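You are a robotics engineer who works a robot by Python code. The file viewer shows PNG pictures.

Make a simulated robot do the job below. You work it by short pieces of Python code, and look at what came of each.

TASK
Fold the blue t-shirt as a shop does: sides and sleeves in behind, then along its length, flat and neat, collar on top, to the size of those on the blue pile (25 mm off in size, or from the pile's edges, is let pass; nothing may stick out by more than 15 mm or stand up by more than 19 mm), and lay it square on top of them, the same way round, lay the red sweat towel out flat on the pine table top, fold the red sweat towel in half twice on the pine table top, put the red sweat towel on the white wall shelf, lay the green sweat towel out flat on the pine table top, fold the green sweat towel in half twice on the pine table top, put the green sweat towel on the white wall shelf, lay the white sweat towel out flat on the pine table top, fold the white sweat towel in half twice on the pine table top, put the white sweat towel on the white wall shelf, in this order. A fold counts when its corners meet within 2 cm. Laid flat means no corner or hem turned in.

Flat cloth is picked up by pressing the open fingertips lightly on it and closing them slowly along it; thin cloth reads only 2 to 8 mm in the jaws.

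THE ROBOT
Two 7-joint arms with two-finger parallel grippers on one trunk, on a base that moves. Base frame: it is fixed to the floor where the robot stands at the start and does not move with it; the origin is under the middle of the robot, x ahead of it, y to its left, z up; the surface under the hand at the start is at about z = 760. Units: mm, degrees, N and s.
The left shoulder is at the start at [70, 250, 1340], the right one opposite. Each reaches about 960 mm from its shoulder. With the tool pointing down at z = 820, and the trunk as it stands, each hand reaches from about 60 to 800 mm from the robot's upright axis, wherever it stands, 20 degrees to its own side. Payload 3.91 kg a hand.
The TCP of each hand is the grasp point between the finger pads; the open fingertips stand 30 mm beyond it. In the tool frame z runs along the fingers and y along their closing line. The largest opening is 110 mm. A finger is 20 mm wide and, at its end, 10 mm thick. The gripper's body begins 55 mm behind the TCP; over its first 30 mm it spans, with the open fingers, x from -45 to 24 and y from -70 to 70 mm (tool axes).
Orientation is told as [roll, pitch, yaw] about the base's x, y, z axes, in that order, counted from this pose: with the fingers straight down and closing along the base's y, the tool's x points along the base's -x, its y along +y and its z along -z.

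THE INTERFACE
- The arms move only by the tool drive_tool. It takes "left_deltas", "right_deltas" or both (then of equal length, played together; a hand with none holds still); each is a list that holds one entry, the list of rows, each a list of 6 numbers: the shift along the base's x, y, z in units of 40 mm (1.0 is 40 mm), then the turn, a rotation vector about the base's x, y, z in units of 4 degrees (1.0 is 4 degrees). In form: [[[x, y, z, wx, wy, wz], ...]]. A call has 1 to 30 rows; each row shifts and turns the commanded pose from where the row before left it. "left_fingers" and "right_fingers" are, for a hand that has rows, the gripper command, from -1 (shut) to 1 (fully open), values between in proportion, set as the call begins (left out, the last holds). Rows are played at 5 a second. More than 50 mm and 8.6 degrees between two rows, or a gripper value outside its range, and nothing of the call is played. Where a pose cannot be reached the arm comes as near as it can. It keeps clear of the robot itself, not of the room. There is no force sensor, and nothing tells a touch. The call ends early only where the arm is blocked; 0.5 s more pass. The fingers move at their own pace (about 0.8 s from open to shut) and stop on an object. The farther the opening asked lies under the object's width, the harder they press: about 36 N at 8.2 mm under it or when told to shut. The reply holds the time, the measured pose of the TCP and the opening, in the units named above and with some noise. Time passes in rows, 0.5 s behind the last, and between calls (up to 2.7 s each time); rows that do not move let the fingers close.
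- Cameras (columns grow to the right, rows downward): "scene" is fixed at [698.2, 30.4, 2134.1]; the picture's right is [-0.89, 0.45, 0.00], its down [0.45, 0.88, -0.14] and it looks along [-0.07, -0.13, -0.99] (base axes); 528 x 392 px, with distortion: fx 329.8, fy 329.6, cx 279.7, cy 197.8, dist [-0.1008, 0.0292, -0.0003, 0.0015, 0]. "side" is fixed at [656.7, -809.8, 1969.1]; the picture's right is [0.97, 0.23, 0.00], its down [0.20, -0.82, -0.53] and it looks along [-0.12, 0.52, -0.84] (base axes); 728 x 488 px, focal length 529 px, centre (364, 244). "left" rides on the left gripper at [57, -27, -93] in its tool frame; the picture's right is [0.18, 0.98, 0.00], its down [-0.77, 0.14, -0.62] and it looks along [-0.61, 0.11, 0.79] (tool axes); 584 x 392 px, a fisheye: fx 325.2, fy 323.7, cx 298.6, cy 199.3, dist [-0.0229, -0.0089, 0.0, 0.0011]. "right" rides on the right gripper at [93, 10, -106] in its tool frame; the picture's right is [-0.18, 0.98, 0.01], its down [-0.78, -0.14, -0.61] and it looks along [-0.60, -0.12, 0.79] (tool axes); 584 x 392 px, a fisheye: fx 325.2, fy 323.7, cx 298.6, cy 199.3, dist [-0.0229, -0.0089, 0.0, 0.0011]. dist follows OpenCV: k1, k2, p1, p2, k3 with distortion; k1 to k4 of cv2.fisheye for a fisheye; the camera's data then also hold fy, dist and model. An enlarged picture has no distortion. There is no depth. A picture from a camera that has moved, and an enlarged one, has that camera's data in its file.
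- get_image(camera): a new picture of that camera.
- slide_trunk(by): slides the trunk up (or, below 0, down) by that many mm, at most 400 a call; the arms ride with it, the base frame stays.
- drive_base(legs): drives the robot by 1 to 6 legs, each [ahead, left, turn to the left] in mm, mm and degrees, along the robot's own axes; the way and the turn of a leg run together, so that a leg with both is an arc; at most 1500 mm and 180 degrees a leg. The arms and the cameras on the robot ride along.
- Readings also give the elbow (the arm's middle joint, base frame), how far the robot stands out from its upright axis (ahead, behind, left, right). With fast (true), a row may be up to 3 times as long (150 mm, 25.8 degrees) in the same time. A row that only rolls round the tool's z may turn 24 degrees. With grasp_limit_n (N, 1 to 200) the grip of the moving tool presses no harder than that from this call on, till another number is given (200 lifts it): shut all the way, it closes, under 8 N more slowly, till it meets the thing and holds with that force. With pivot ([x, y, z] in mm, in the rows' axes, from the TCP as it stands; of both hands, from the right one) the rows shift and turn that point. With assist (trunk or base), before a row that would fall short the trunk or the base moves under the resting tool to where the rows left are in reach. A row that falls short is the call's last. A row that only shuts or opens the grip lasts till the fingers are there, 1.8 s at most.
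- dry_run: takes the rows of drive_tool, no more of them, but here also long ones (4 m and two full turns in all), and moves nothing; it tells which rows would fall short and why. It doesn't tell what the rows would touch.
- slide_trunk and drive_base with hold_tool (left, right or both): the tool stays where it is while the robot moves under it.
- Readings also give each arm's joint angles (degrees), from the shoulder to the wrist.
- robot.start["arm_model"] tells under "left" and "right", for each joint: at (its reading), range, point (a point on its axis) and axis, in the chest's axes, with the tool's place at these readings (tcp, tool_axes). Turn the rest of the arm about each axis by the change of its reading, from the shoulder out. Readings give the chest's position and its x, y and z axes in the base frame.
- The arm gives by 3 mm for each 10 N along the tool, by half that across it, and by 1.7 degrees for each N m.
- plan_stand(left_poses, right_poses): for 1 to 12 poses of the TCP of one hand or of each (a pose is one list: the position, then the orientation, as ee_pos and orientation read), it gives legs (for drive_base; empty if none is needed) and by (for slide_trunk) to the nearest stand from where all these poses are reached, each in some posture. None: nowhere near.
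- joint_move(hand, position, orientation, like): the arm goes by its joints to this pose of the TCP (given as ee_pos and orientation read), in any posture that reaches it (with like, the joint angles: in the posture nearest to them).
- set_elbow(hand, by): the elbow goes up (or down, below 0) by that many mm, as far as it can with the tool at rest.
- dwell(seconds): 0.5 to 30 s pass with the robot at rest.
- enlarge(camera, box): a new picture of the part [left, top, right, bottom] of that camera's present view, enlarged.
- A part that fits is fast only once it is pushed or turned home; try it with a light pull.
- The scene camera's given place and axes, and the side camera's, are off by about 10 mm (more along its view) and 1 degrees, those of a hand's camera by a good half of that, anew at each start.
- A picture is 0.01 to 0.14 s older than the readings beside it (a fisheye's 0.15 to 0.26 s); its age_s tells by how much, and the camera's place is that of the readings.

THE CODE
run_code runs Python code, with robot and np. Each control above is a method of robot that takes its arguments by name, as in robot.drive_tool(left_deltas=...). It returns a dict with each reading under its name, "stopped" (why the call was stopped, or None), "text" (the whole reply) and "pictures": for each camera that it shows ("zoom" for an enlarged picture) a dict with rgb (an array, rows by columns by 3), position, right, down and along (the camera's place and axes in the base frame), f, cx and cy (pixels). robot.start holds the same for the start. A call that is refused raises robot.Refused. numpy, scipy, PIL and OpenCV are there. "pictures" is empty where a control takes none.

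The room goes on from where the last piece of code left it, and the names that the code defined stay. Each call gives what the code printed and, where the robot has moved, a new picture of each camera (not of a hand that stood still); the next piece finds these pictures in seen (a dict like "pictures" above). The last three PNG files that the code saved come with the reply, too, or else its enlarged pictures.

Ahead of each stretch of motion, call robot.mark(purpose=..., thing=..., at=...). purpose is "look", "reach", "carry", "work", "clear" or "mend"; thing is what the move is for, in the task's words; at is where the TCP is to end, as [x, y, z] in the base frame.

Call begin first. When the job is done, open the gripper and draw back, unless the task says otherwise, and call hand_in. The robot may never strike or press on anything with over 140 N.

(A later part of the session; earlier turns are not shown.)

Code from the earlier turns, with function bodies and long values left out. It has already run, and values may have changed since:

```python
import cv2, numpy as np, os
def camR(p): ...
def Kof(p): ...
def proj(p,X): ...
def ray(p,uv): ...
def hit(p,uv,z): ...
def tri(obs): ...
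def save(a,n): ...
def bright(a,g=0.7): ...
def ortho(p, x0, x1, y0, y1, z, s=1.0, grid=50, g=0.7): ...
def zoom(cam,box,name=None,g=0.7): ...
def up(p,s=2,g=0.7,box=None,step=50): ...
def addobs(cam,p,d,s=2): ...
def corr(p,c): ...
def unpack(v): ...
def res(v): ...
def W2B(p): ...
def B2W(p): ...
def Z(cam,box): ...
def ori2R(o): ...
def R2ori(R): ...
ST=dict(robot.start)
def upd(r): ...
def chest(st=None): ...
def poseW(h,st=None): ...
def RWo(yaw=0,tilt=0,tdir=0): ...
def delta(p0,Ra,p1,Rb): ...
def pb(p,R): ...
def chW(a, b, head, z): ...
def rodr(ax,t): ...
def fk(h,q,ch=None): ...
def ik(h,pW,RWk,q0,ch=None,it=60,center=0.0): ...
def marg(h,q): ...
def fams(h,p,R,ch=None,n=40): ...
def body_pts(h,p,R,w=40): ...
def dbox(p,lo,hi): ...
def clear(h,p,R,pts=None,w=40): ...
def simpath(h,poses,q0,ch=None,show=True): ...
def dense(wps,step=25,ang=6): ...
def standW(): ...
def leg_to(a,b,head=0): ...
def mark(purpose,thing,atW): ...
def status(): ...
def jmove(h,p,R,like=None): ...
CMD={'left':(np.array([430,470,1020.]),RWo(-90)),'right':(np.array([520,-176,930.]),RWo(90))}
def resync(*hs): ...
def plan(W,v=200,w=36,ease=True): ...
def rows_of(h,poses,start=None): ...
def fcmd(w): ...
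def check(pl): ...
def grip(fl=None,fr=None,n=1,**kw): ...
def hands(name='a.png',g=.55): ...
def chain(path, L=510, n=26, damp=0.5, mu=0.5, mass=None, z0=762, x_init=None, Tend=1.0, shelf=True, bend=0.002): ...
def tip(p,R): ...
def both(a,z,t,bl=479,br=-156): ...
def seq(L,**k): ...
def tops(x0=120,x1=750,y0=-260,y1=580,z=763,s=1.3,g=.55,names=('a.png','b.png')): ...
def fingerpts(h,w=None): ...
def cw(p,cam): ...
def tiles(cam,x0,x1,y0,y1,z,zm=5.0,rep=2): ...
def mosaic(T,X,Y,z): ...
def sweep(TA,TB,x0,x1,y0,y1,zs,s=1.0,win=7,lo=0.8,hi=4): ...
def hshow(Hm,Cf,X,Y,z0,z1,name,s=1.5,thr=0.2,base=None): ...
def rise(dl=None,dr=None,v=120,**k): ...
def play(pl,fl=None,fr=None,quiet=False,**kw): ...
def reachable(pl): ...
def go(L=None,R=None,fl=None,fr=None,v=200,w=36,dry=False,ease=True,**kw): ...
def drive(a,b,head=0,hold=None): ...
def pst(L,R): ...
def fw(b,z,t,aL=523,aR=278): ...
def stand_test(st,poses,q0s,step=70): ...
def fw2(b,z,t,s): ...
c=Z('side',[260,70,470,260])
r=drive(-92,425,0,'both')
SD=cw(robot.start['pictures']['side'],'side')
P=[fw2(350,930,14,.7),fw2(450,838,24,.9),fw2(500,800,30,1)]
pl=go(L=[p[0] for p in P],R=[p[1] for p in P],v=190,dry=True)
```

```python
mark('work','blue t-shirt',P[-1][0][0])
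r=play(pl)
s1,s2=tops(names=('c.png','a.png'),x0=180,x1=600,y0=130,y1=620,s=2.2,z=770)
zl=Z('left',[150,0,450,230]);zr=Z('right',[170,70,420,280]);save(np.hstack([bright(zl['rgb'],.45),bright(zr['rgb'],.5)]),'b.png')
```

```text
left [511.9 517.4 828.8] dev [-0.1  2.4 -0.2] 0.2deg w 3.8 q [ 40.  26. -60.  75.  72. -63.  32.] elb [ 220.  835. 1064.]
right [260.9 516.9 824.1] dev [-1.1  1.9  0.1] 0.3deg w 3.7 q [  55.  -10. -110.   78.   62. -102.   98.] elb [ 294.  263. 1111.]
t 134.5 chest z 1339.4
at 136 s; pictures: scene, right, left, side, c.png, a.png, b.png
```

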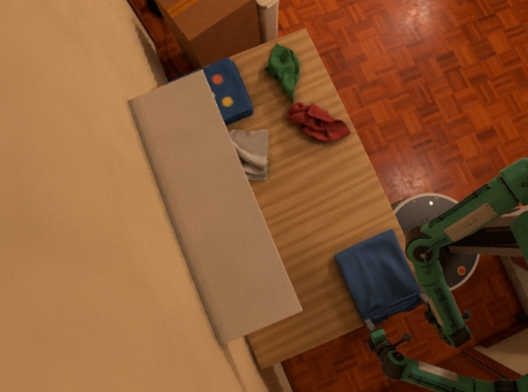

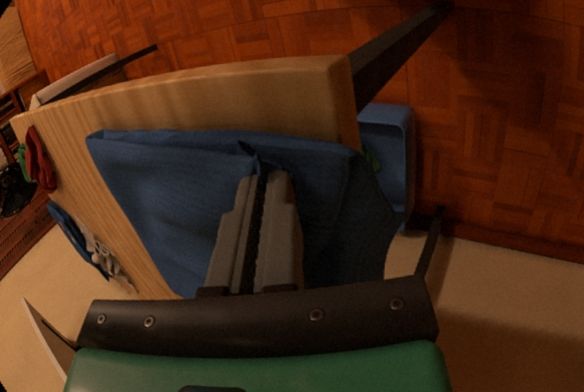

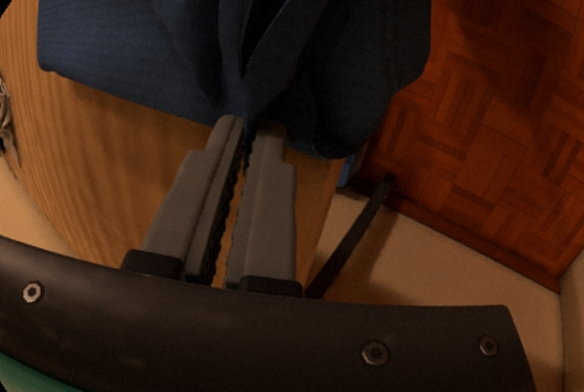

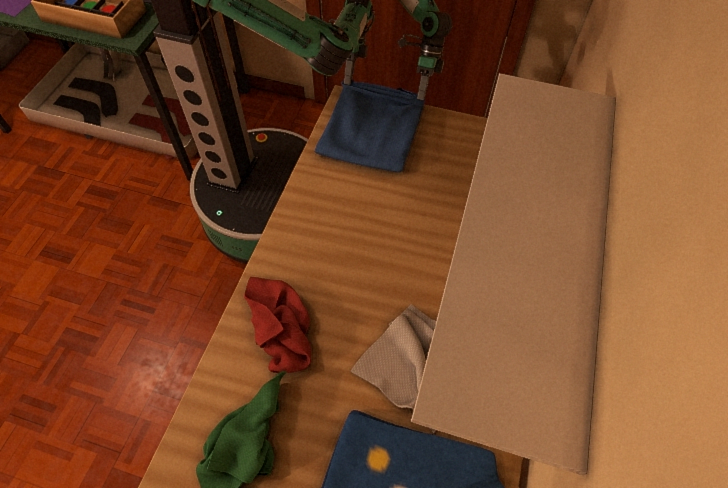

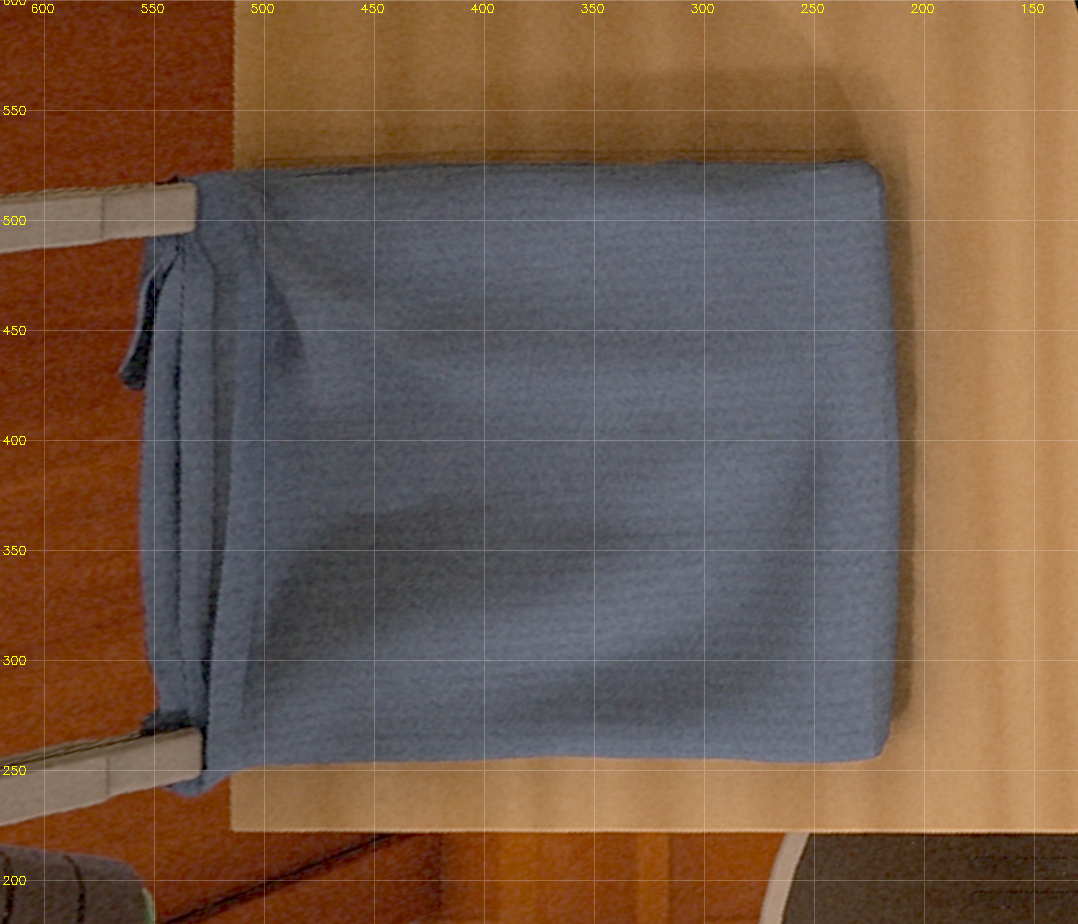

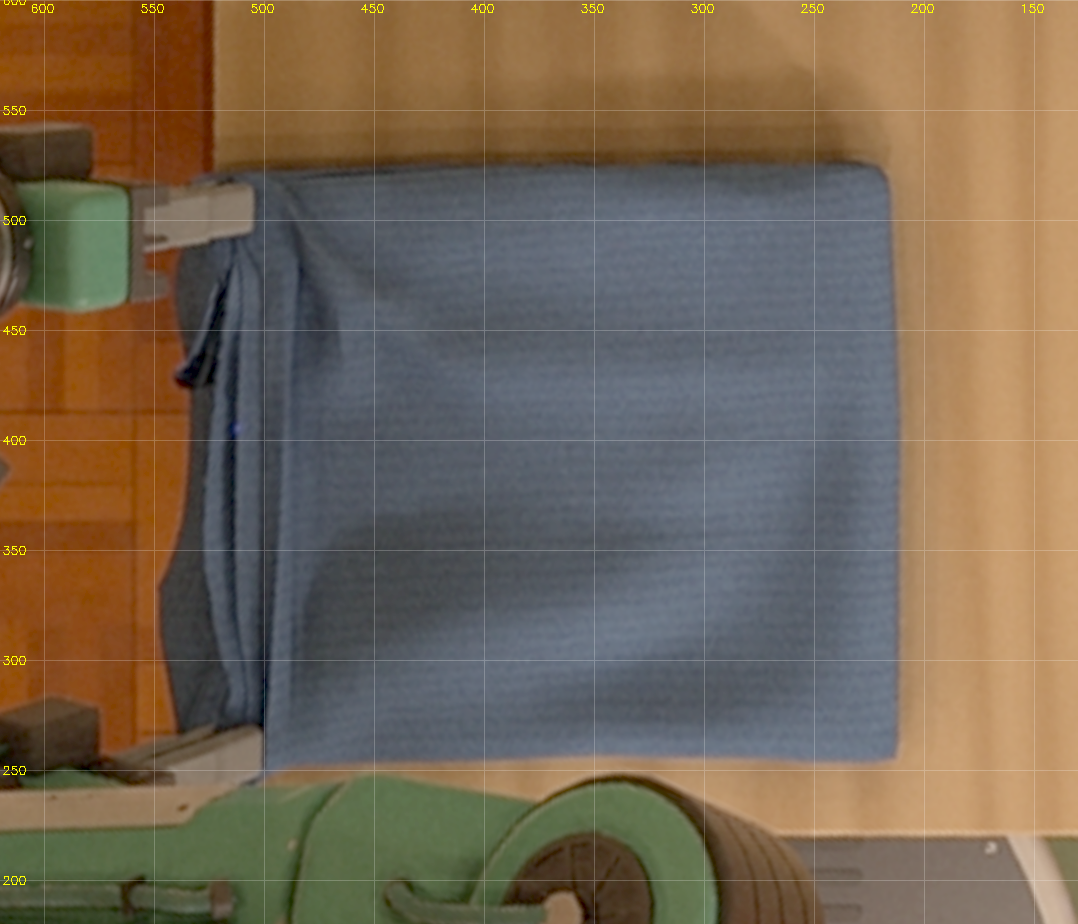

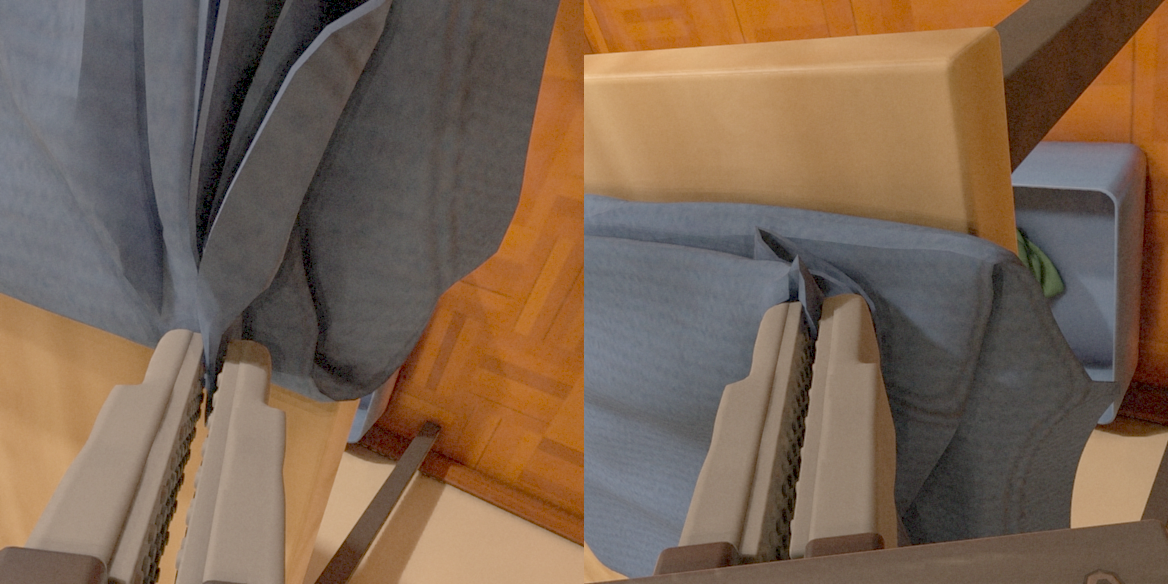

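```python
def fw3(b,z,t,c=386,hw=124):
    R=RWo(0,abs(t),90 if t>=0 else -90)
    return tip([c+hw,b-2,z+3.5],R),tip([c-hw,b-2,z-1.5],R)
def go2(P,**k): return go(L=[p[0] for p in P],R=[p[1] for p in P],**k)
go2([fw3(511,784,31)],v=60,quiet=True)
mark('clear','blue t-shirt',[510,555,825])
go2([fw3(513,787,31)],fl=16,fr=16,v=20,quiet=True)
go2([fw3(534,808,26)],v=80)
s1,s2=tops(names=('c.png','a.png'),x0=180,x1=600,y0=130,y1=620,s=2.2,z=770)
zl=Z('left',[150,0,450,230]);zr=Z('right',[170,70,420,280]);save(np.hstack([bright(zl['rgb'],.45),bright(zr['rgb'],.5)]),'b.png')
```

```text
left [509.2 547.3 838.3] dev [-0.8  2.1 -0.2] 0.2deg w 15.9 q [ 41.  30. -61.  78.  71. -66.  35.] elb [ 220.  856. 1077.]
right [261.9 547.5 833.1] dev [-0.1  2.3 -0.4] 0.1deg w 15.7 q [  56.  -12. -108.   76.   62. -100.   98.] elb [ 293.  278. 1116.]
t 138.6 chest z 1338.3
at 139 s; pictures: scene, right, left, side, c.png, a.png, b.png
```

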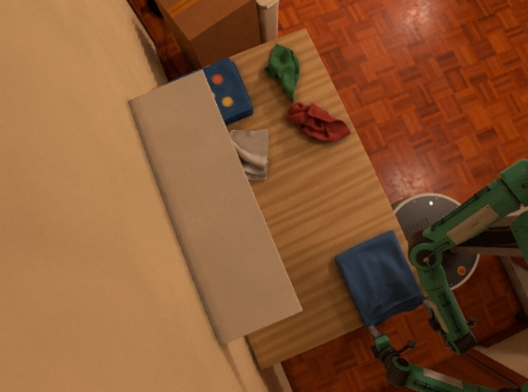

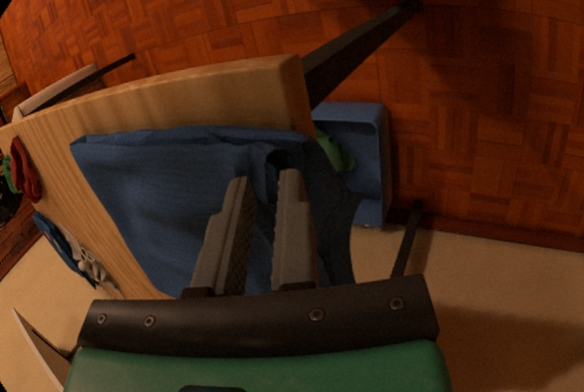

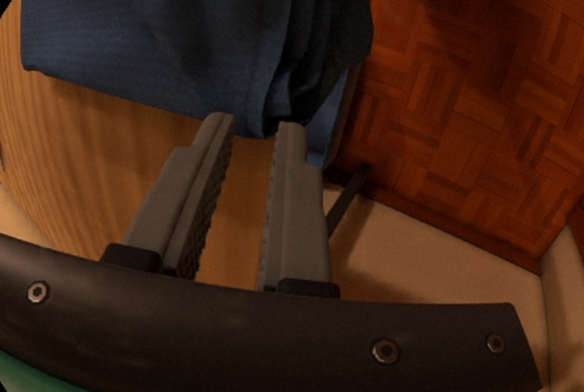

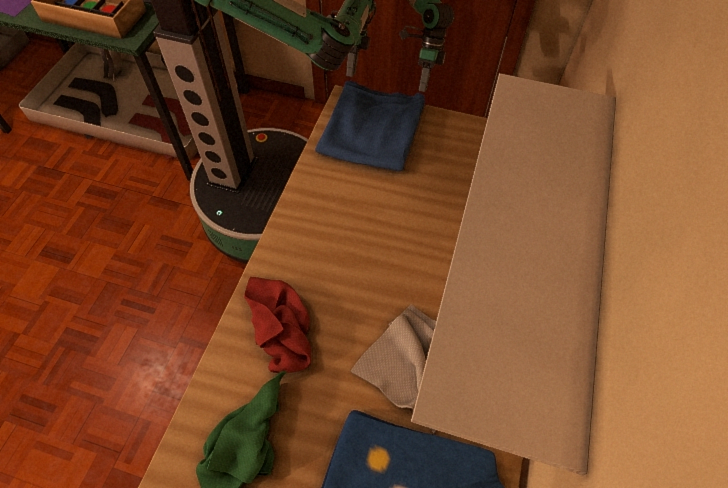

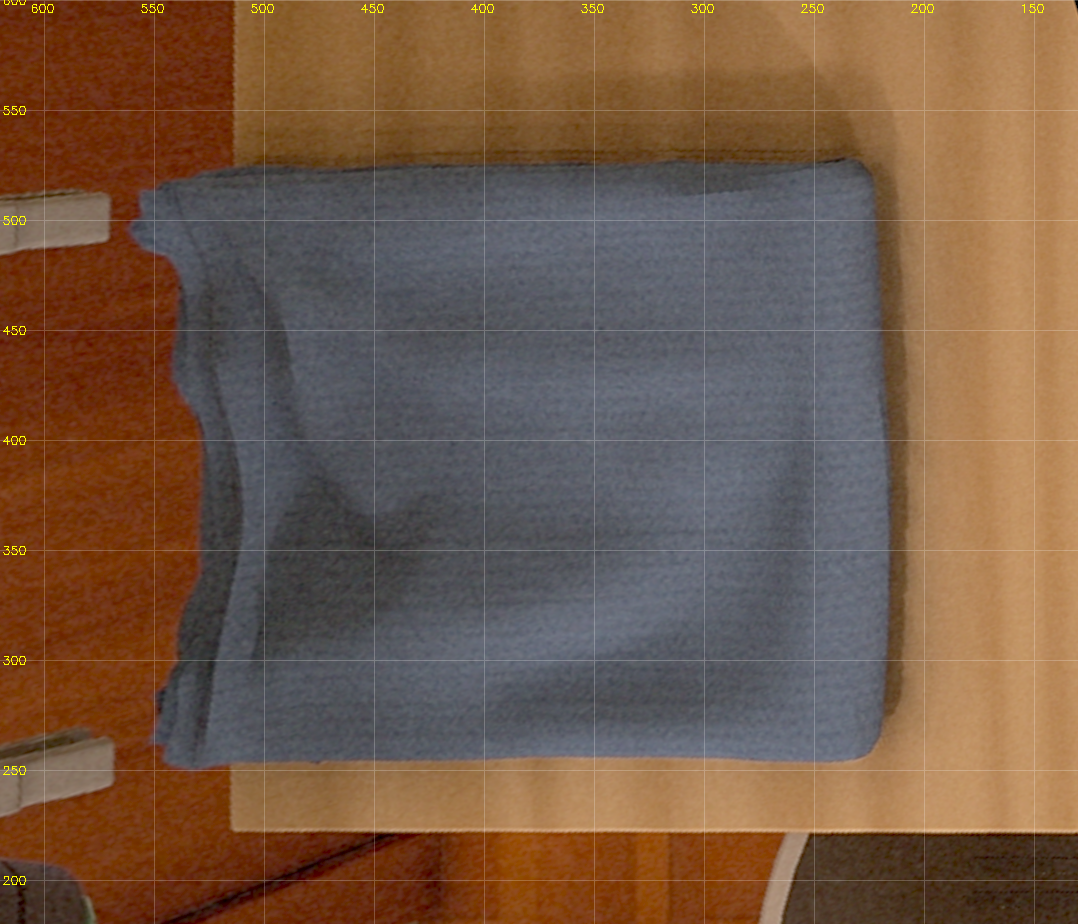

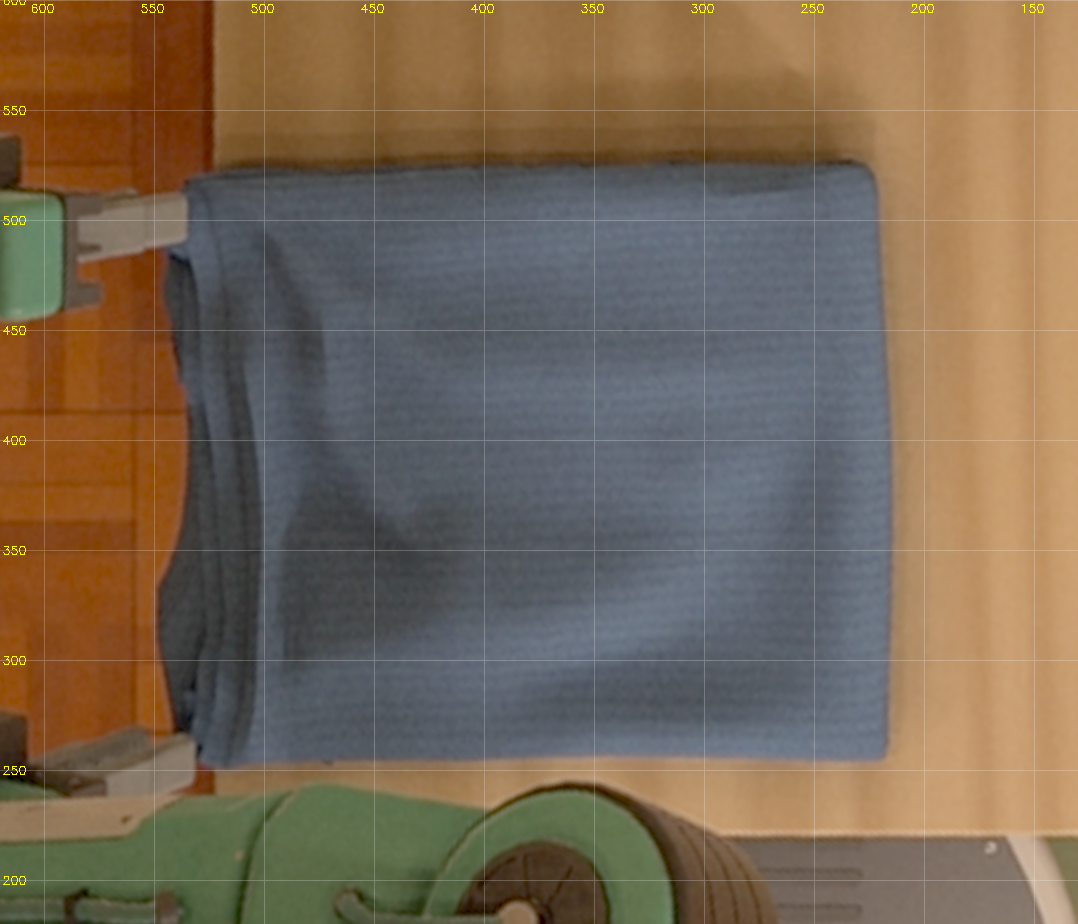

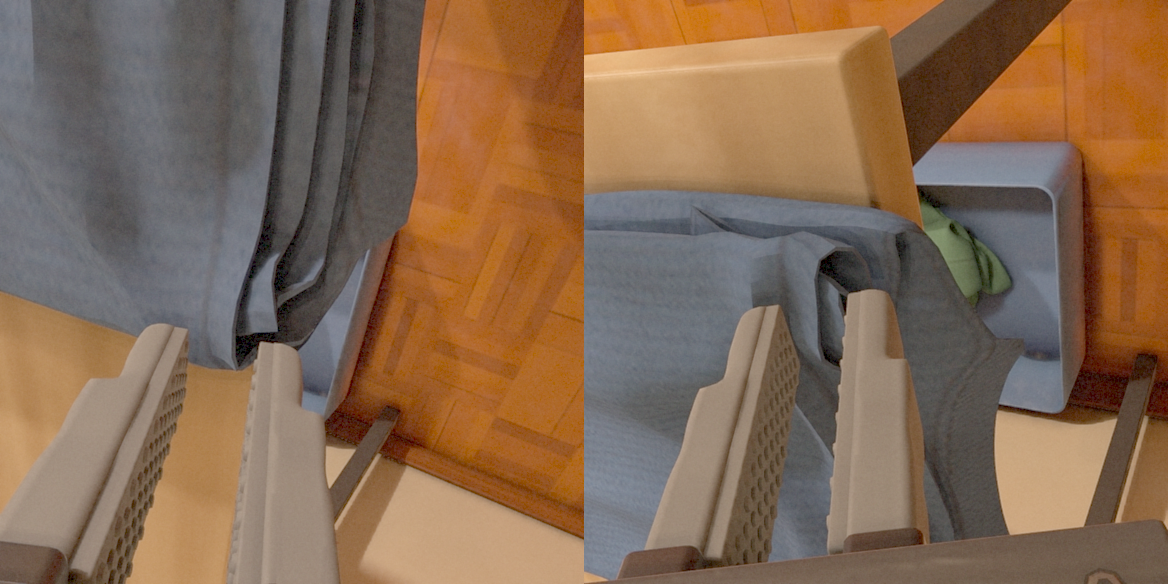

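```python
def hmap(x0,x1,y0,y1,z0,z1,name='a.png',s=2,rep=2,dz=1.5):
    TA=tiles('side',x0,x1,y0,y1,(z0+z1)/2,rep=rep);TB_=tiles('scene',x0,x1,y0,y1,(z0+z1)/2,rep=rep)
    Hm,Cf,X,Y=sweep(TA,TB_,x0,x1,y0,y1,np.arange(z0,z1,dz))
    hshow(Hm,Cf,X,Y,z0,z1,name,s=s); return Hm,Cf,X,Y
def htab(M,aa,bb,z0=762):
    Hm,Cf,X,Y=M;print('   b:',' '.join('%4d'%b for b in bb))
    for a in aa: print('%4d:'%a,' '.join('%4d'%(Hm[int(X[0,0]-a),int(Y[0,0]-b)]-z0) if Cf[int(X[0,0]-a),int(Y[0,0]-b)]>0.25 else '   .' for b in bb))
M=hmap(235,545,200,560,758,820)
htab(M,range(515,255,-25),range(525,215,-25))
zl2=Z('left',[200,40,360,180]);zr2=Z('right',[210,100,360,230]);save(np.hstack([bright(zl2['rgb'],.42),bright(zr2['rgb'],.45)]),'b.png')
```

```text
b:  525  500  475  450  425  400  375  350  325  300  275  250  225
 515:   53   29   30   30   32   50   -4   32   33   33   35   36    0
 490:   21   27   30   27   32   50   57   57   23   24   -1   32   39
 465:   15   21   27   30   23   39   23   21   21   21   23   29   30
 440:   17   23   27   23   24   24   26   24   24   24   23   26   30
 415:   -2   21   20   26   17   17   -4   20   21   21   20   20   27
 390:   11   18   15   21   18   17   17   17    5   23   20   18   26
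 365:   14   20   14   15   21   20   20   18   -4   20   18   20   27
 340:    .   24   -4    6   18   -2   17   29   24   20   17   23   30
 315:   11   30   26   33   -4   -4   32   30   21   20    9   23   32
 290:   -1   33   29    6   17   29   29   24   23   12   15   21   33
 265:   11   32   -4    9    9    9   29   15   20   15   23   21   23
at 139 s; pictures: a.png, b.png
```

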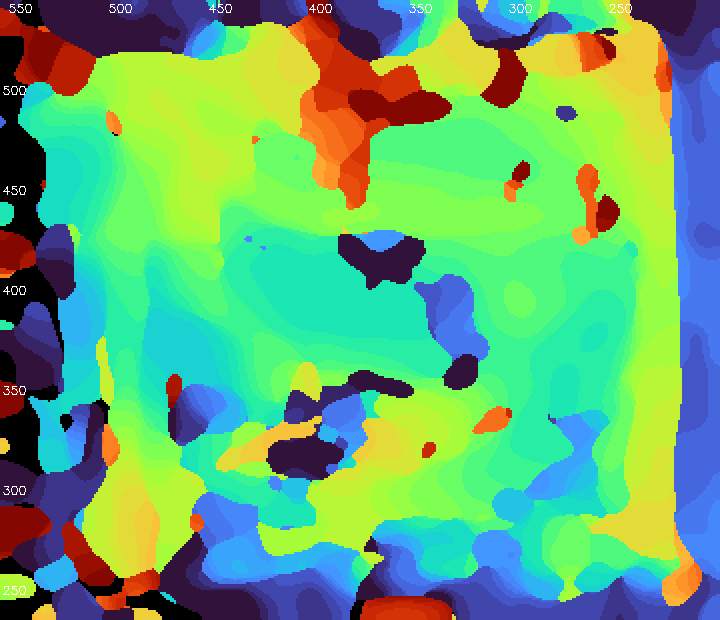

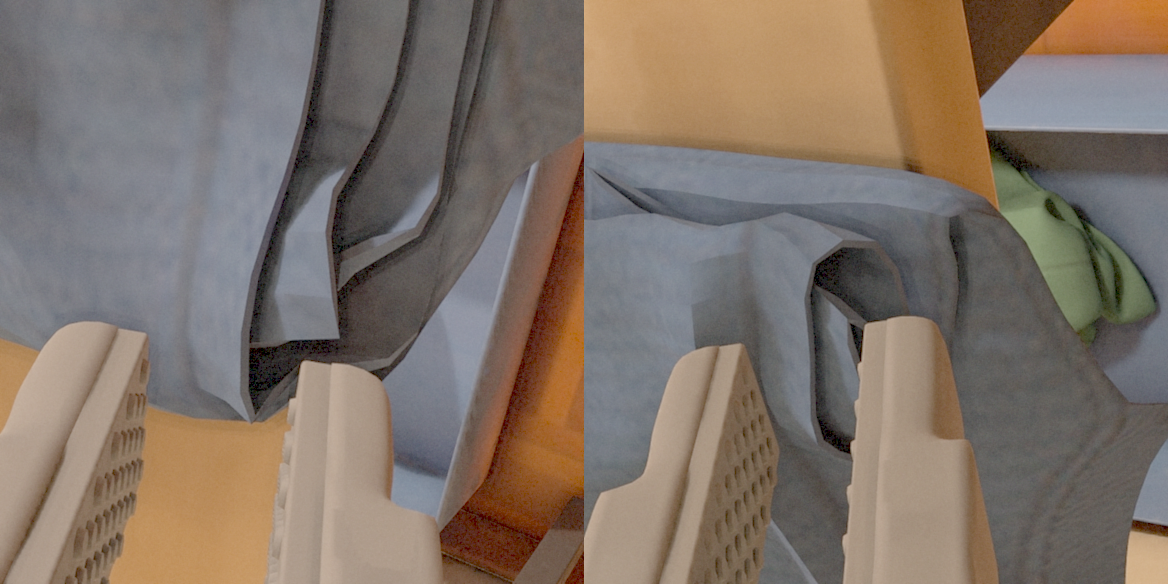

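```python
mark('reach','blue t-shirt',[507,536,790])
Rt=RWo(0,25,90)
def cL(b,z,R=Rt,a=508): return tip([a,b-2,z+3.7],R)
def cR(b,z,R=Rt,a=264): return tip([a,b-2,z-1.0],R)
r=go(L=[cL(527,805),cL(525,780),cL(525,759)],R=[cR(522,805),cR(520,780),cR(520,759)],fl=50,fr=50,v=[40,70,45])
zl=Z('left',[150,0,450,230]);zr=Z('right',[170,70,420,280]);save(np.hstack([bright(zl['rgb'],.45),bright(zr['rgb'],.5)]),'b.png')
```

```text
left [507.4 538.  791.3] dev [-0.6  2.3  1.4] 0.5deg w 50.0 q [ 39.  26. -62.  72.  69. -62.  32.] elb [ 217.  834. 1060.]
right [263.2 533.3 786.3] dev [-0.8  2.6  1.1] 0.5deg w 49.9 q [  52.  -11. -110.   72.   59.  -96.   96.] elb [ 281.  270. 1095.]
t 140.5 chest z 1338.5
at 141 s; pictures: scene, right, left, side, b.png
```

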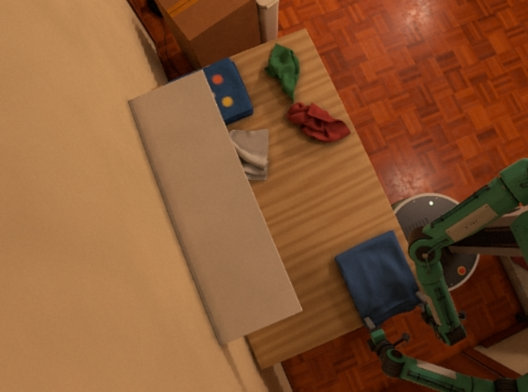

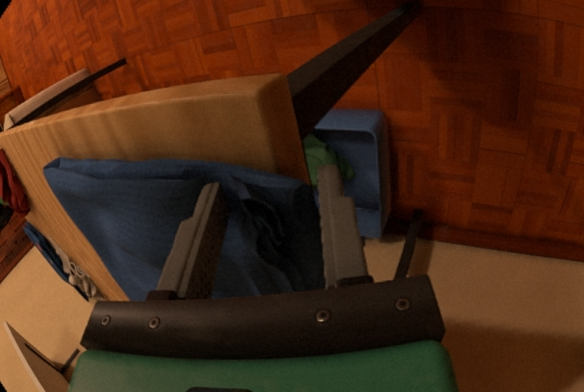

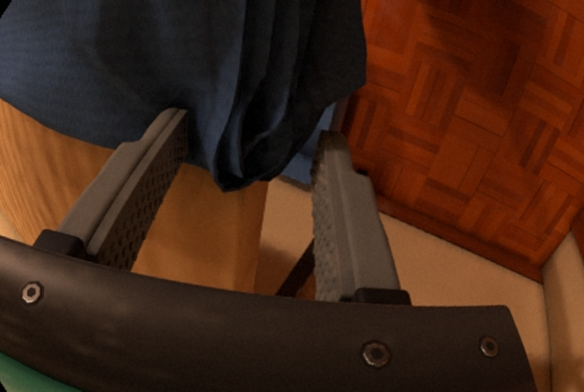

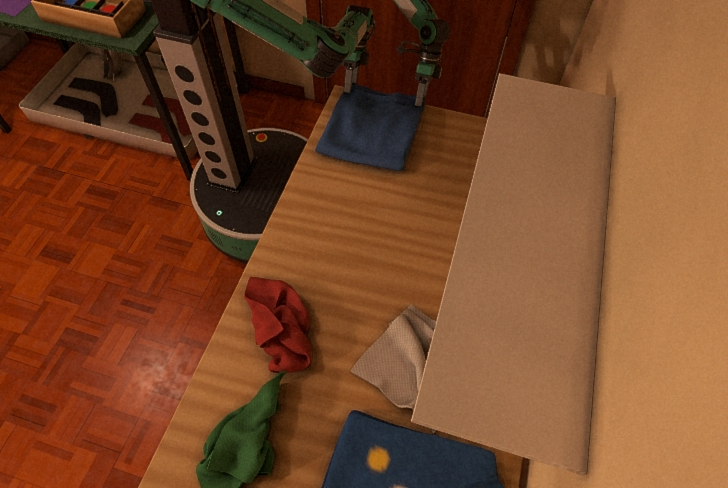

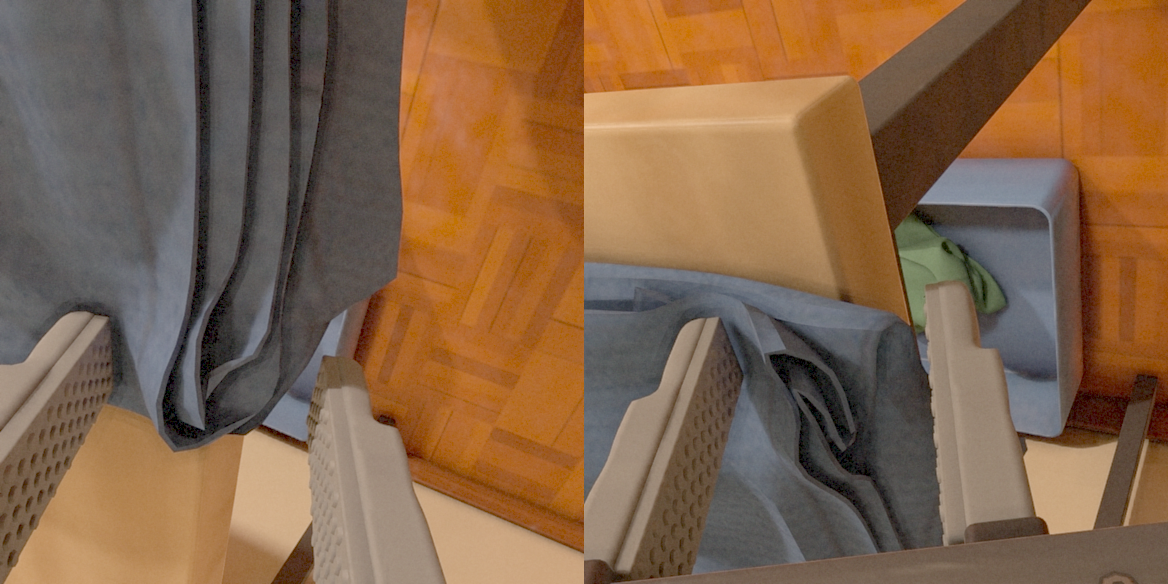

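```python
mark('work','blue t-shirt',[507,540,800])
pl={'left':[cL(525+db,759+dz) for db,dz in((0,0),(1,3),(3,7),(4,10),(4,10))],'right':[cR(520+db,759+dz) for db,dz in((1,0),(3,3),(5,7),(6,10),(6,10))]}
r=play(pl,0,0,grasp_limit_n=34)
zl=Z('left',[180,20,400,200]);zr=Z('right',[200,90,380,250]);save(np.hstack([bright(zl['rgb'],.42),bright(zr['rgb'],.45)]),'b.png')
```

```text
left [507.5 541.4 803.3] dev [-0.5  1.8  3.4] 0.7deg w 7.4 q [ 40.  27. -62.  74.  69. -63.  32.] elb [ 217.  841. 1064.]
right [263.5 538.9 796.8] dev [-0.5  2.3  1.6] 0.6deg w 8.7 q [  53.  -12. -110.   73.   60.  -96.   97.] elb [ 285.  274. 1102.]
t 142.6 chest z 1338.9
at 143 s; pictures: scene, right, left, side, b.png
```

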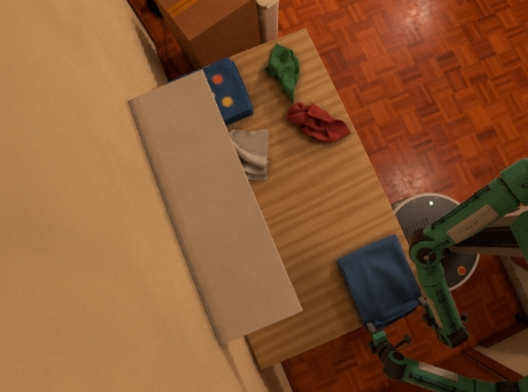

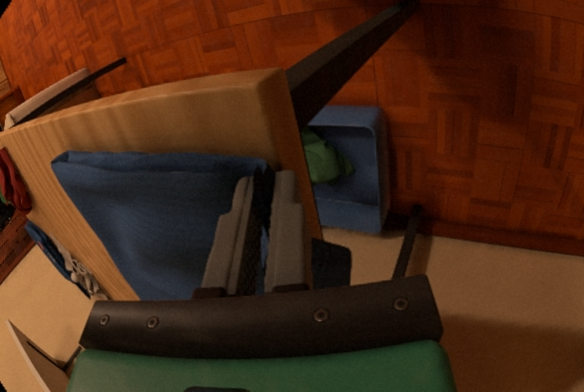

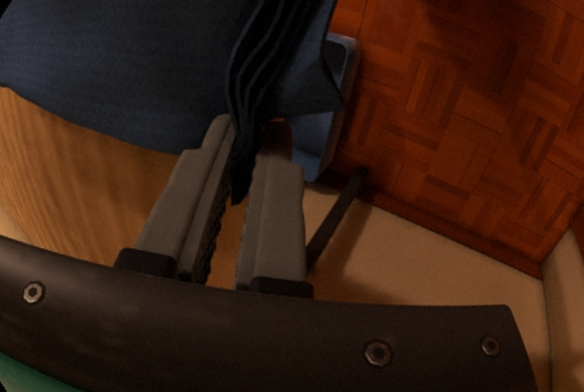

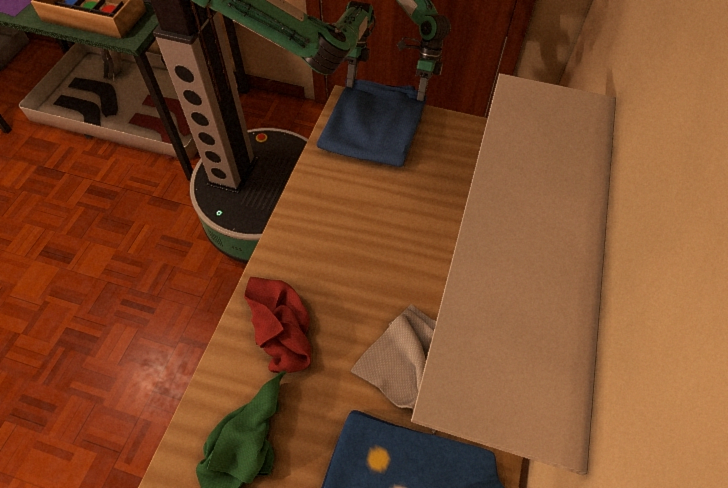

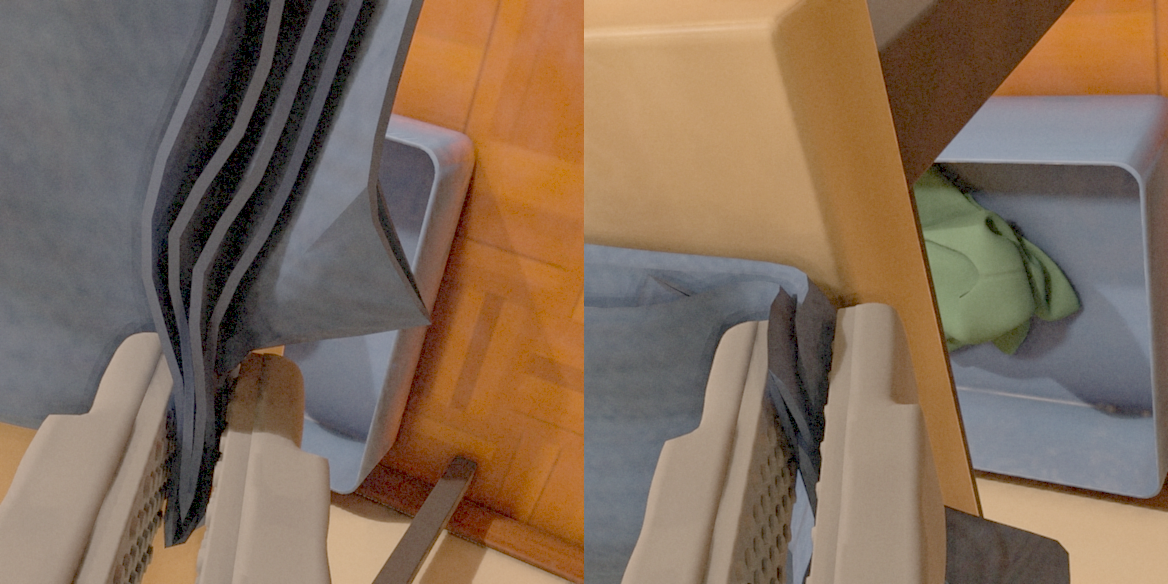

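```python
mark('carry','blue t-shirt',[508,460,900])
R1=RWo(0,15,90)
r=go(L=[cL(526,795,a=509),cL(465,880,R1,a=510)],R=[cR(523,795,a=263),cR(462,880,R1,a=262)],v=120)
zl=Z('left',[150,0,450,230]);zr=Z('right',[170,70,420,280]);save(np.hstack([bright(zl['rgb'],.42),bright(zr['rgb'],.45)]),'b.png')
e=Z('scene',[330,220,450,340]);save(up(e,2,.5),'a.png')
```

```text
left [509.5 472.9 913.5] dev [-0.5  2.2  0.8] 0.3deg w 6.1 q [ 50.  22. -66.  84.  62. -79.  53.] elb [ 271.  810. 1103.]
right [261.3 469.9 908.5] dev [-0.7  2.2  0.5] 0.2deg w 8.1 q [  62.    5. -102.  104.   62.  -98.  104.] elb [ 327.  159. 1145.]
t 144.5 chest z 1339.4
at 146 s; pictures: scene, right, left, side, b.png, a.png
```

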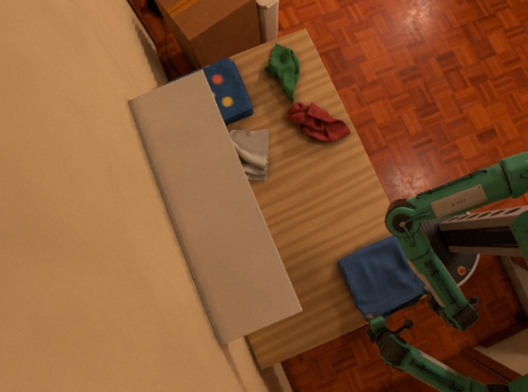

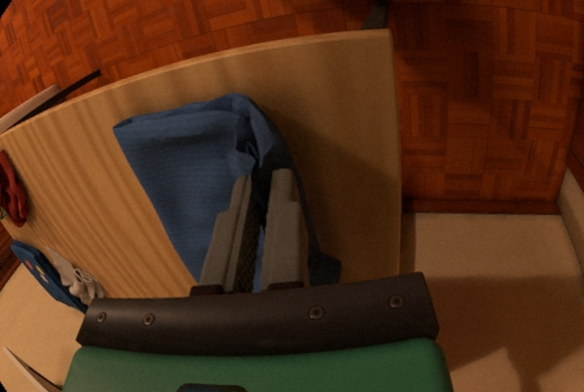

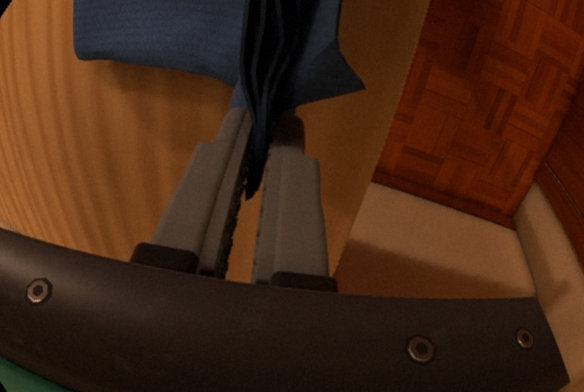

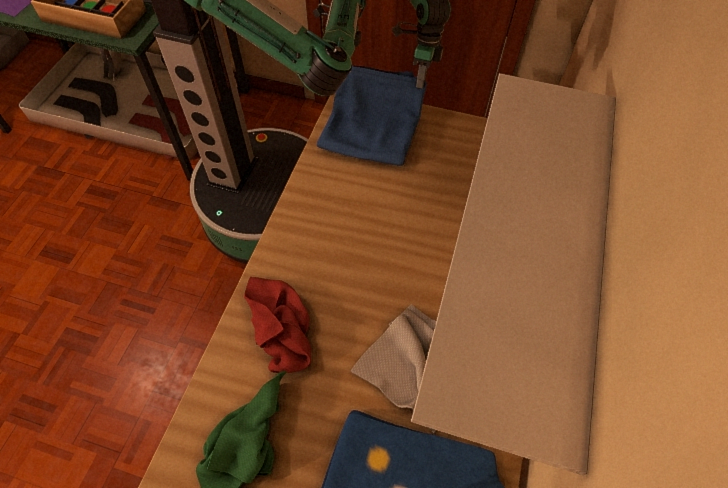

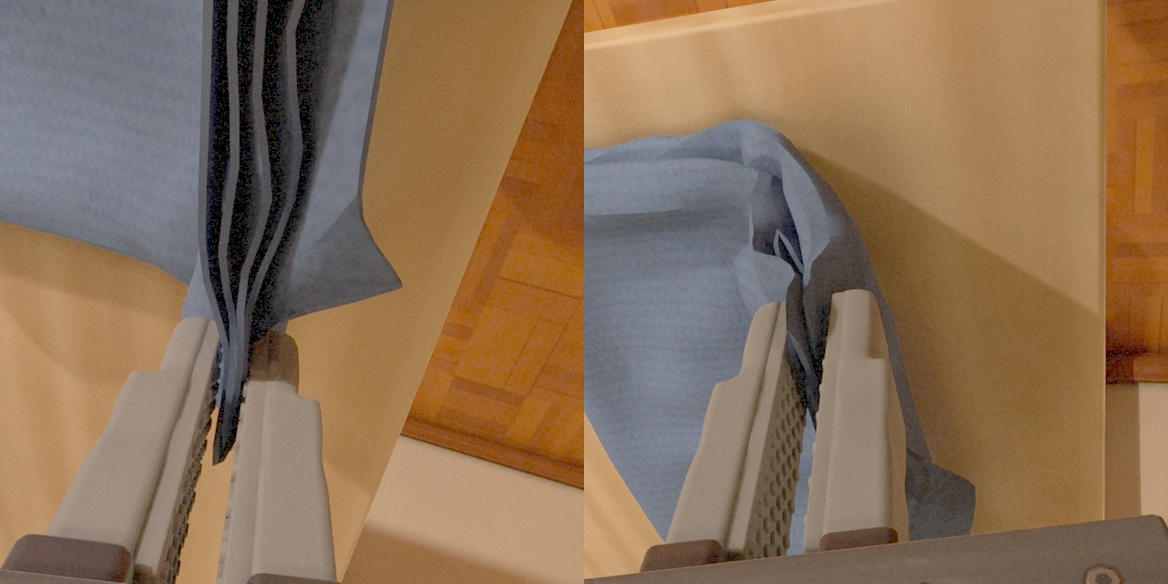

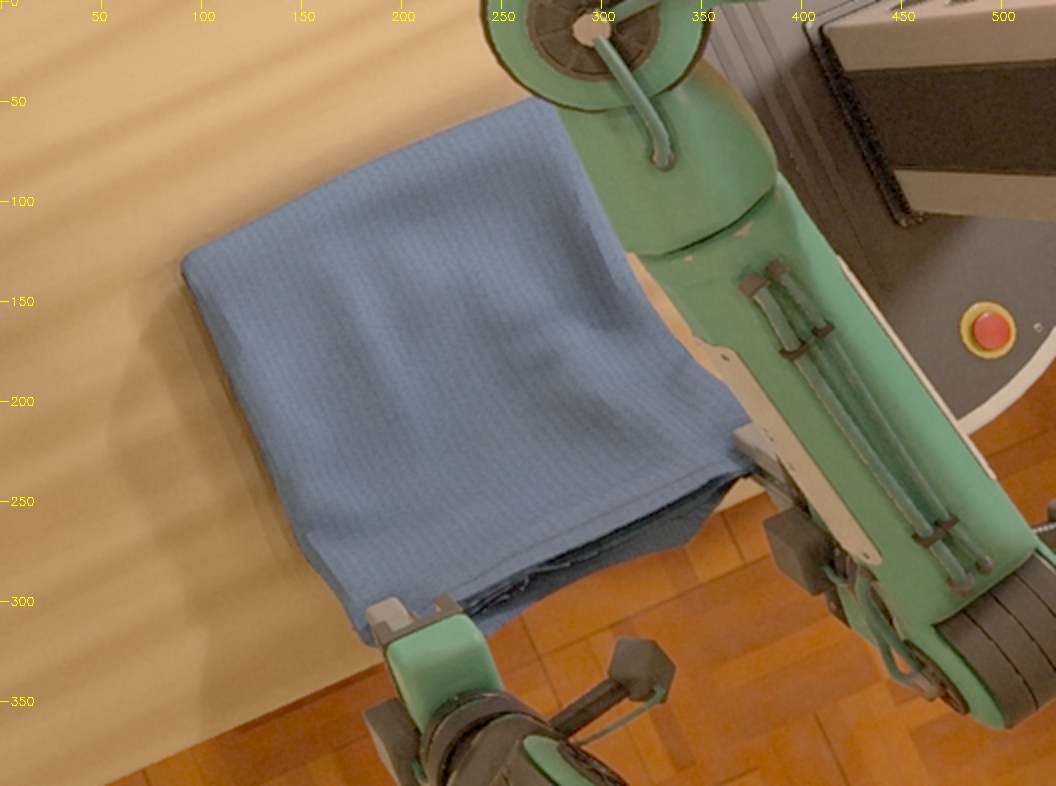

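```python
def pair(c,ang,tl,tr=None,hw=124.5):
    """hands on a line through c; ang 0: left hand far (+a); 90: left hand at +b. tilt leans the wrist toward the front face"""
    tr=tl if tr is None else tr
    d=np.array([np.cos(np.radians(ang)),np.sin(np.radians(ang)),0]);c=np.array(c,float)
    return tip(c+hw*d+[1,-2,3.7],RWo(ang,tl,ang+90)),tip(c-hw*d+[-1,-2,-1],RWo(ang,tr,ang+90))
lift=[pair([386,385,990],0,10),pair([386,290,1105],4,10),pair([385,262,1150],25,14),pair([382,240,1165],58,20),pair([380,225,1165],90,28)]
pl=go2(lift,v=170,w=30,dry=True)
qs={h:simpath(h,pl[h],ST[h+'_joint angles'],show=False)[-1][0] for h in pl}
lay=[pair([590,-616,1110],90,42,25),pair([690,-616,1005],90,58,25),pair([770,-616,925],90,58,25),pair([845,-616,855],90,42,25),pair([893,-616,815],90,22,22)]
for st in((130,-420,0,1230),(150,-420,-8,1230),(130,-420,-8,1280),(170,-420,-8,1280),(130,-420,-8,1180)):
    print(st)
    for i,h in enumerate(('left','right')):
        o=simpath(h,dense([p[i] for p in lay],30,6),qs[h],chW(*st)); print('    j7',[round(x[0][6]) for x in o[::4]],'j4',[round(x[0][3]) for x in o[::4]],'j2',[round(x[0][1]) for x in o[::4]],'shelf',[round(x[4][0]) for x in o[::3]])
```

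```text
left err 80 margin 1 clear shelf/wall/table [164.6 425.5 176.2] q end [  64.2    5.1  -65.7  114.8   41.1 -114.   170.7] elbow [ 342.9  694.5 1172.1]
right err 15 margin 1 clear shelf/wall/table [309.7 557.2 171.5] q end [ 72.   78.3 -66.8 139.   67.6 -82.1 -29.6] elbow [  74.8 -210.2 1317.8]
rows 25 dry: left hand would fall short: row 24, 25 (row 24: joint 6, 7 at its end (1 is at the shoulder); short by 13.0 mm and 5.0 degrees; another posture of the arm reaches the last pose; with assist the robot looks for a place from which the rows are in reach)
right hand would fall short: row 15, 17 (row 15: joint 4 at its end (1 is at the shoulder); short by 16.0 mm and 6.0 degrees; another posture of the arm reaches the last pose; with assist the robot looks for a place from which the rows are in reach)
(130, -420, 0, 1230)
left err 101 margin 1 clear shelf/wall/table [10.8 64.9 55.8] q end [ 57.9  -9.  -56.2  45.   25.7 -75.1 135.7] elbow [ 534.9 -247.2 1032.4]
    j7 [171, 147, 137, 139, 138] j4 [120, 115, 101, 82, 55] j2 [7, -1, -5, -5, -7] shelf [74, 56, 46, 45, 30, 15]
right err 0 margin 7 clear shelf/wall/table [143.7  66.9  86.1] q end [ 64.2  39.5 -78.4  70.   60.8 -60.  -55.4] elbow [ 487.1 -907.3 1096.5]
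    j7 [-30, -33, -37, -44, -55] j4 [137, 126, 110, 92, 70] j2 [76, 70, 61, 51, 40] shelf [211, 164, 154, 149, 145, 154]
(150, -420, -8, 1230)
left err 139 margin 1 clear shelf/wall/table [15.1 64.9 34. ] q end [ 48.    0.7 -44.4  63.6  16.3 -85.  136.4] elbow [ 553.9 -231.7  974.1]
    j7 [171, 170, 134, 136, 137] j4 [127, 123, 110, 93, 71] j2 [17, 16, -2, -1, 1] shelf [25, 26, 46, 45, 30, 15]
right err 0 margin 9 clear shelf/wall/table [143.7  66.9  86.1] q end [ 66.5  29.6 -81.1  66.1  60.8 -60.3 -57.2] elbow [ 482.1 -899.  1092.8]
    j7 [-30, -32, -37, -45, -57] j4 [135, 123, 108, 89, 66] j2 [66, 60, 51, 41, 30] shelf [211, 164, 154, 149, 145, 154]
(130, -420, -8, 1280)
left err 131 margin 1 clear shelf/wall/table [12.1 64.9 77.4] q end [ 48.7  -1.7 -44.6  52.2  15.7 -75.9 134.7] elbow [ 533.7 -248.4 1028. ]
    j7 [171, 144, 137, 138, 136] j4 [127, 119, 104, 85, 61] j2 [18, 4, -1, -1, -1] shelf [54, 56, 46, 45, 30, 15]
right err 0 margin 11 clear shelf/wall/table [143.7  66.9  86.1] q end [ 62.8  23.7 -78.3  54.4  59.6 -55.9 -63.2] elbow [ 472.6 -862.7 1114.6]
    j7 [-31, -33, -39, -48, -63] j4 [133, 119, 102, 81, 54] j2 [64, 57, 48, 37, 24] shelf [211, 164, 154, 149, 145, 154]
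(170, -420, -8, 1280)
left err 158 margin 1 clear shelf/wall/table [15.1 64.9 66.6] q end [ 42.7  -0.2 -43.1  63.3  11.9 -81.4 136.3] elbow [ 548.3 -234.1  997. ]
    j7 [171, 136, 136, 137, 137] j4 [131, 123, 109, 91, 70] j2 [18, -1, -2, -1, 0] shelf [16, 56, 46, 45, 30, 15]
right err 0 margin 4 clear shelf/wall/table [143.7  66.9  86.1] q end [ 61.   29.8 -79.4  66.3  56.4 -57.4 -56.3] elbow [ 487.  -898.3 1112.7]
    j7 [-28, -31, -36, -44, -56] j4 [140, 126, 109, 89, 66] j2 [68, 61, 52, 42, 30] shelf [211, 164, 154, 149, 145, 154]
(130, -420, -8, 1180)
left err 128 margin 1 clear shelf/wall/table [15.1 64.9  7.3] q end [ 54.    1.4 -46.3  62.5  21.4 -87.6 136.7] elbow [ 559.2 -230.2  957.3]
    j7 [171, 171, 133, 135, 137] j4 [123, 122, 110, 93, 70] j2 [17, 18, -1, -1, 1] shelf [30, 56, 46, 45, 30, 15]
right err 0 margin 14 clear shelf/wall/table [143.7  66.9  86.1] q end [ 71.9  28.7 -82.4  64.6  65.1 -63.  -58.8] elbow [ 476.7 -895.6 1073.1]
    j7 [-32, -35, -39, -47, -59] j4 [130, 120, 105, 87, 65] j2 [63, 58, 50, 40, 29] shelf [211, 164, 154, 149, 145, 154]
at 146 s; pictures: scene, side
```

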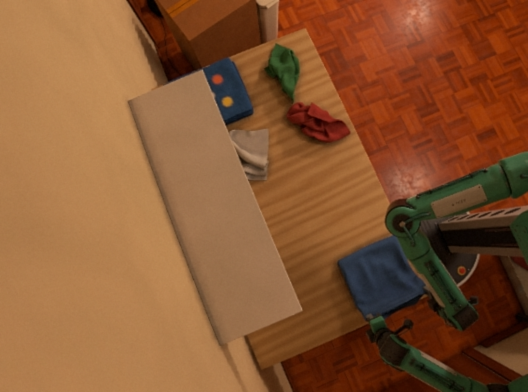

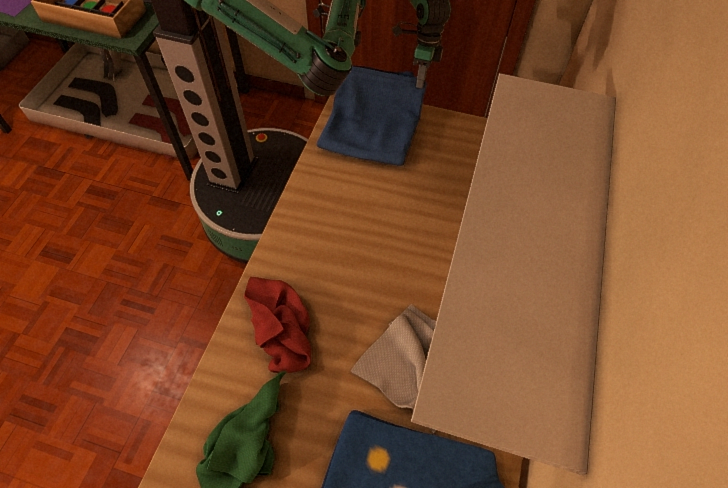

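```python
def best(h,p,R,ch,q0):
    q,e,pts=ik(h,p,R,q0,ch,it=150,center=25); return q,e,marg(h,q),pts
qL=[60,10,-60,90,40,-80,140];qR=[70,50,-70,110,60,-70,-35]
for st in((130,-420,0,1230),(130,-420,0,1150),(60,-460,0,1230),(0,-500,0,1230),(0,-500,0,1300),(60,-460,0,1150),(-40,-600,0,1280)):
    out=[]
    for t in(20,40,60):
        l,rr=pair([590,-616,1110],90,t);q,e,m,_=best('left',*l,chW(*st),qL);q2,e2,m2,_=best('right',*rr,chW(*st),qR)
        out.append('t%d L e%.0f m%.0f %s R e%.0f m%.0f'%(t,e,m,np.round(q).astype(int),e2,m2))
    print(st);print('   '+'\n   '.join(out))
```

```text
(130, -420, 0, 1230)
   t20 L e89 m1 [  75    7  -64  110   61 -112  171] R e0 m10
   t40 L e87 m1 [  72    6  -68  120   38 -114  171] R e20 m1
   t60 L e103 m1 [  75    9  -82  127   19 -114  171] R e81 m1
(130, -420, 0, 1150)
   t20 L e99 m1 [  91    8  -66  104   76 -110  171] R e0 m15
   t40 L e139 m1 [  76   -2  -57  118   42 -114  171] R e0 m2
   t60 L e123 m1 [  91    8  -79  125   37 -114  171] R e68 m1
(60, -460, 0, 1230)
   t20 L e24 m1 [  80   11  -66  106   65 -112  171] R e0 m20
   t40 L e31 m1 [  78   11  -71  117   44 -114  171] R e0 m8
   t60 L e31 m1 [  74   11  -78  124   18 -114  171] R e10 m1
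(0, -500, 0, 1230)
   t20 L e0 m1 [ 99  20 -87 101  80 -91 171] R e0 m30
   t40 L e0 m4 [  72   15  -63  113   38 -111  163] R e0 m18
   t60 L e0 m10 [  37   -5  -41  121  -19 -105  123] R e0 m9
(0, -500, 0, 1300)
   t20 L e0 m4 [ 81  19 -76 103  64 -99 168] R e0 m29
   t40 L e0 m3 [  55   11  -56  114   20 -112  152] R e0 m17
   t60 L e0 m19 [ 28  -2 -43 120 -22 -96 126] R e0 m11
(60, -460, 0, 1150)
   t20 L e35 m1 [  92   13  -67  101   77 -111  171] R e0 m24
   t40 L e35 m1 [  85   11  -65  114   52 -114  171] R e0 m11
   t60 L e64 m1 [  90   12  -78  123   35 -114  171] R e1 m1
(-40, -600, 0, 1280)
   t20 L e0 m12 [ 91  32 -85 103  73 -88 160] R e0 m35
   t40 L e0 m13 [  62   28  -57  115   34 -102  152] R e0 m27
   t60 L e0 m21 [ 33  12 -35 123  -6 -94 126] R e0 m19
at 146 s; pictures: none, as the robot has not moved
```

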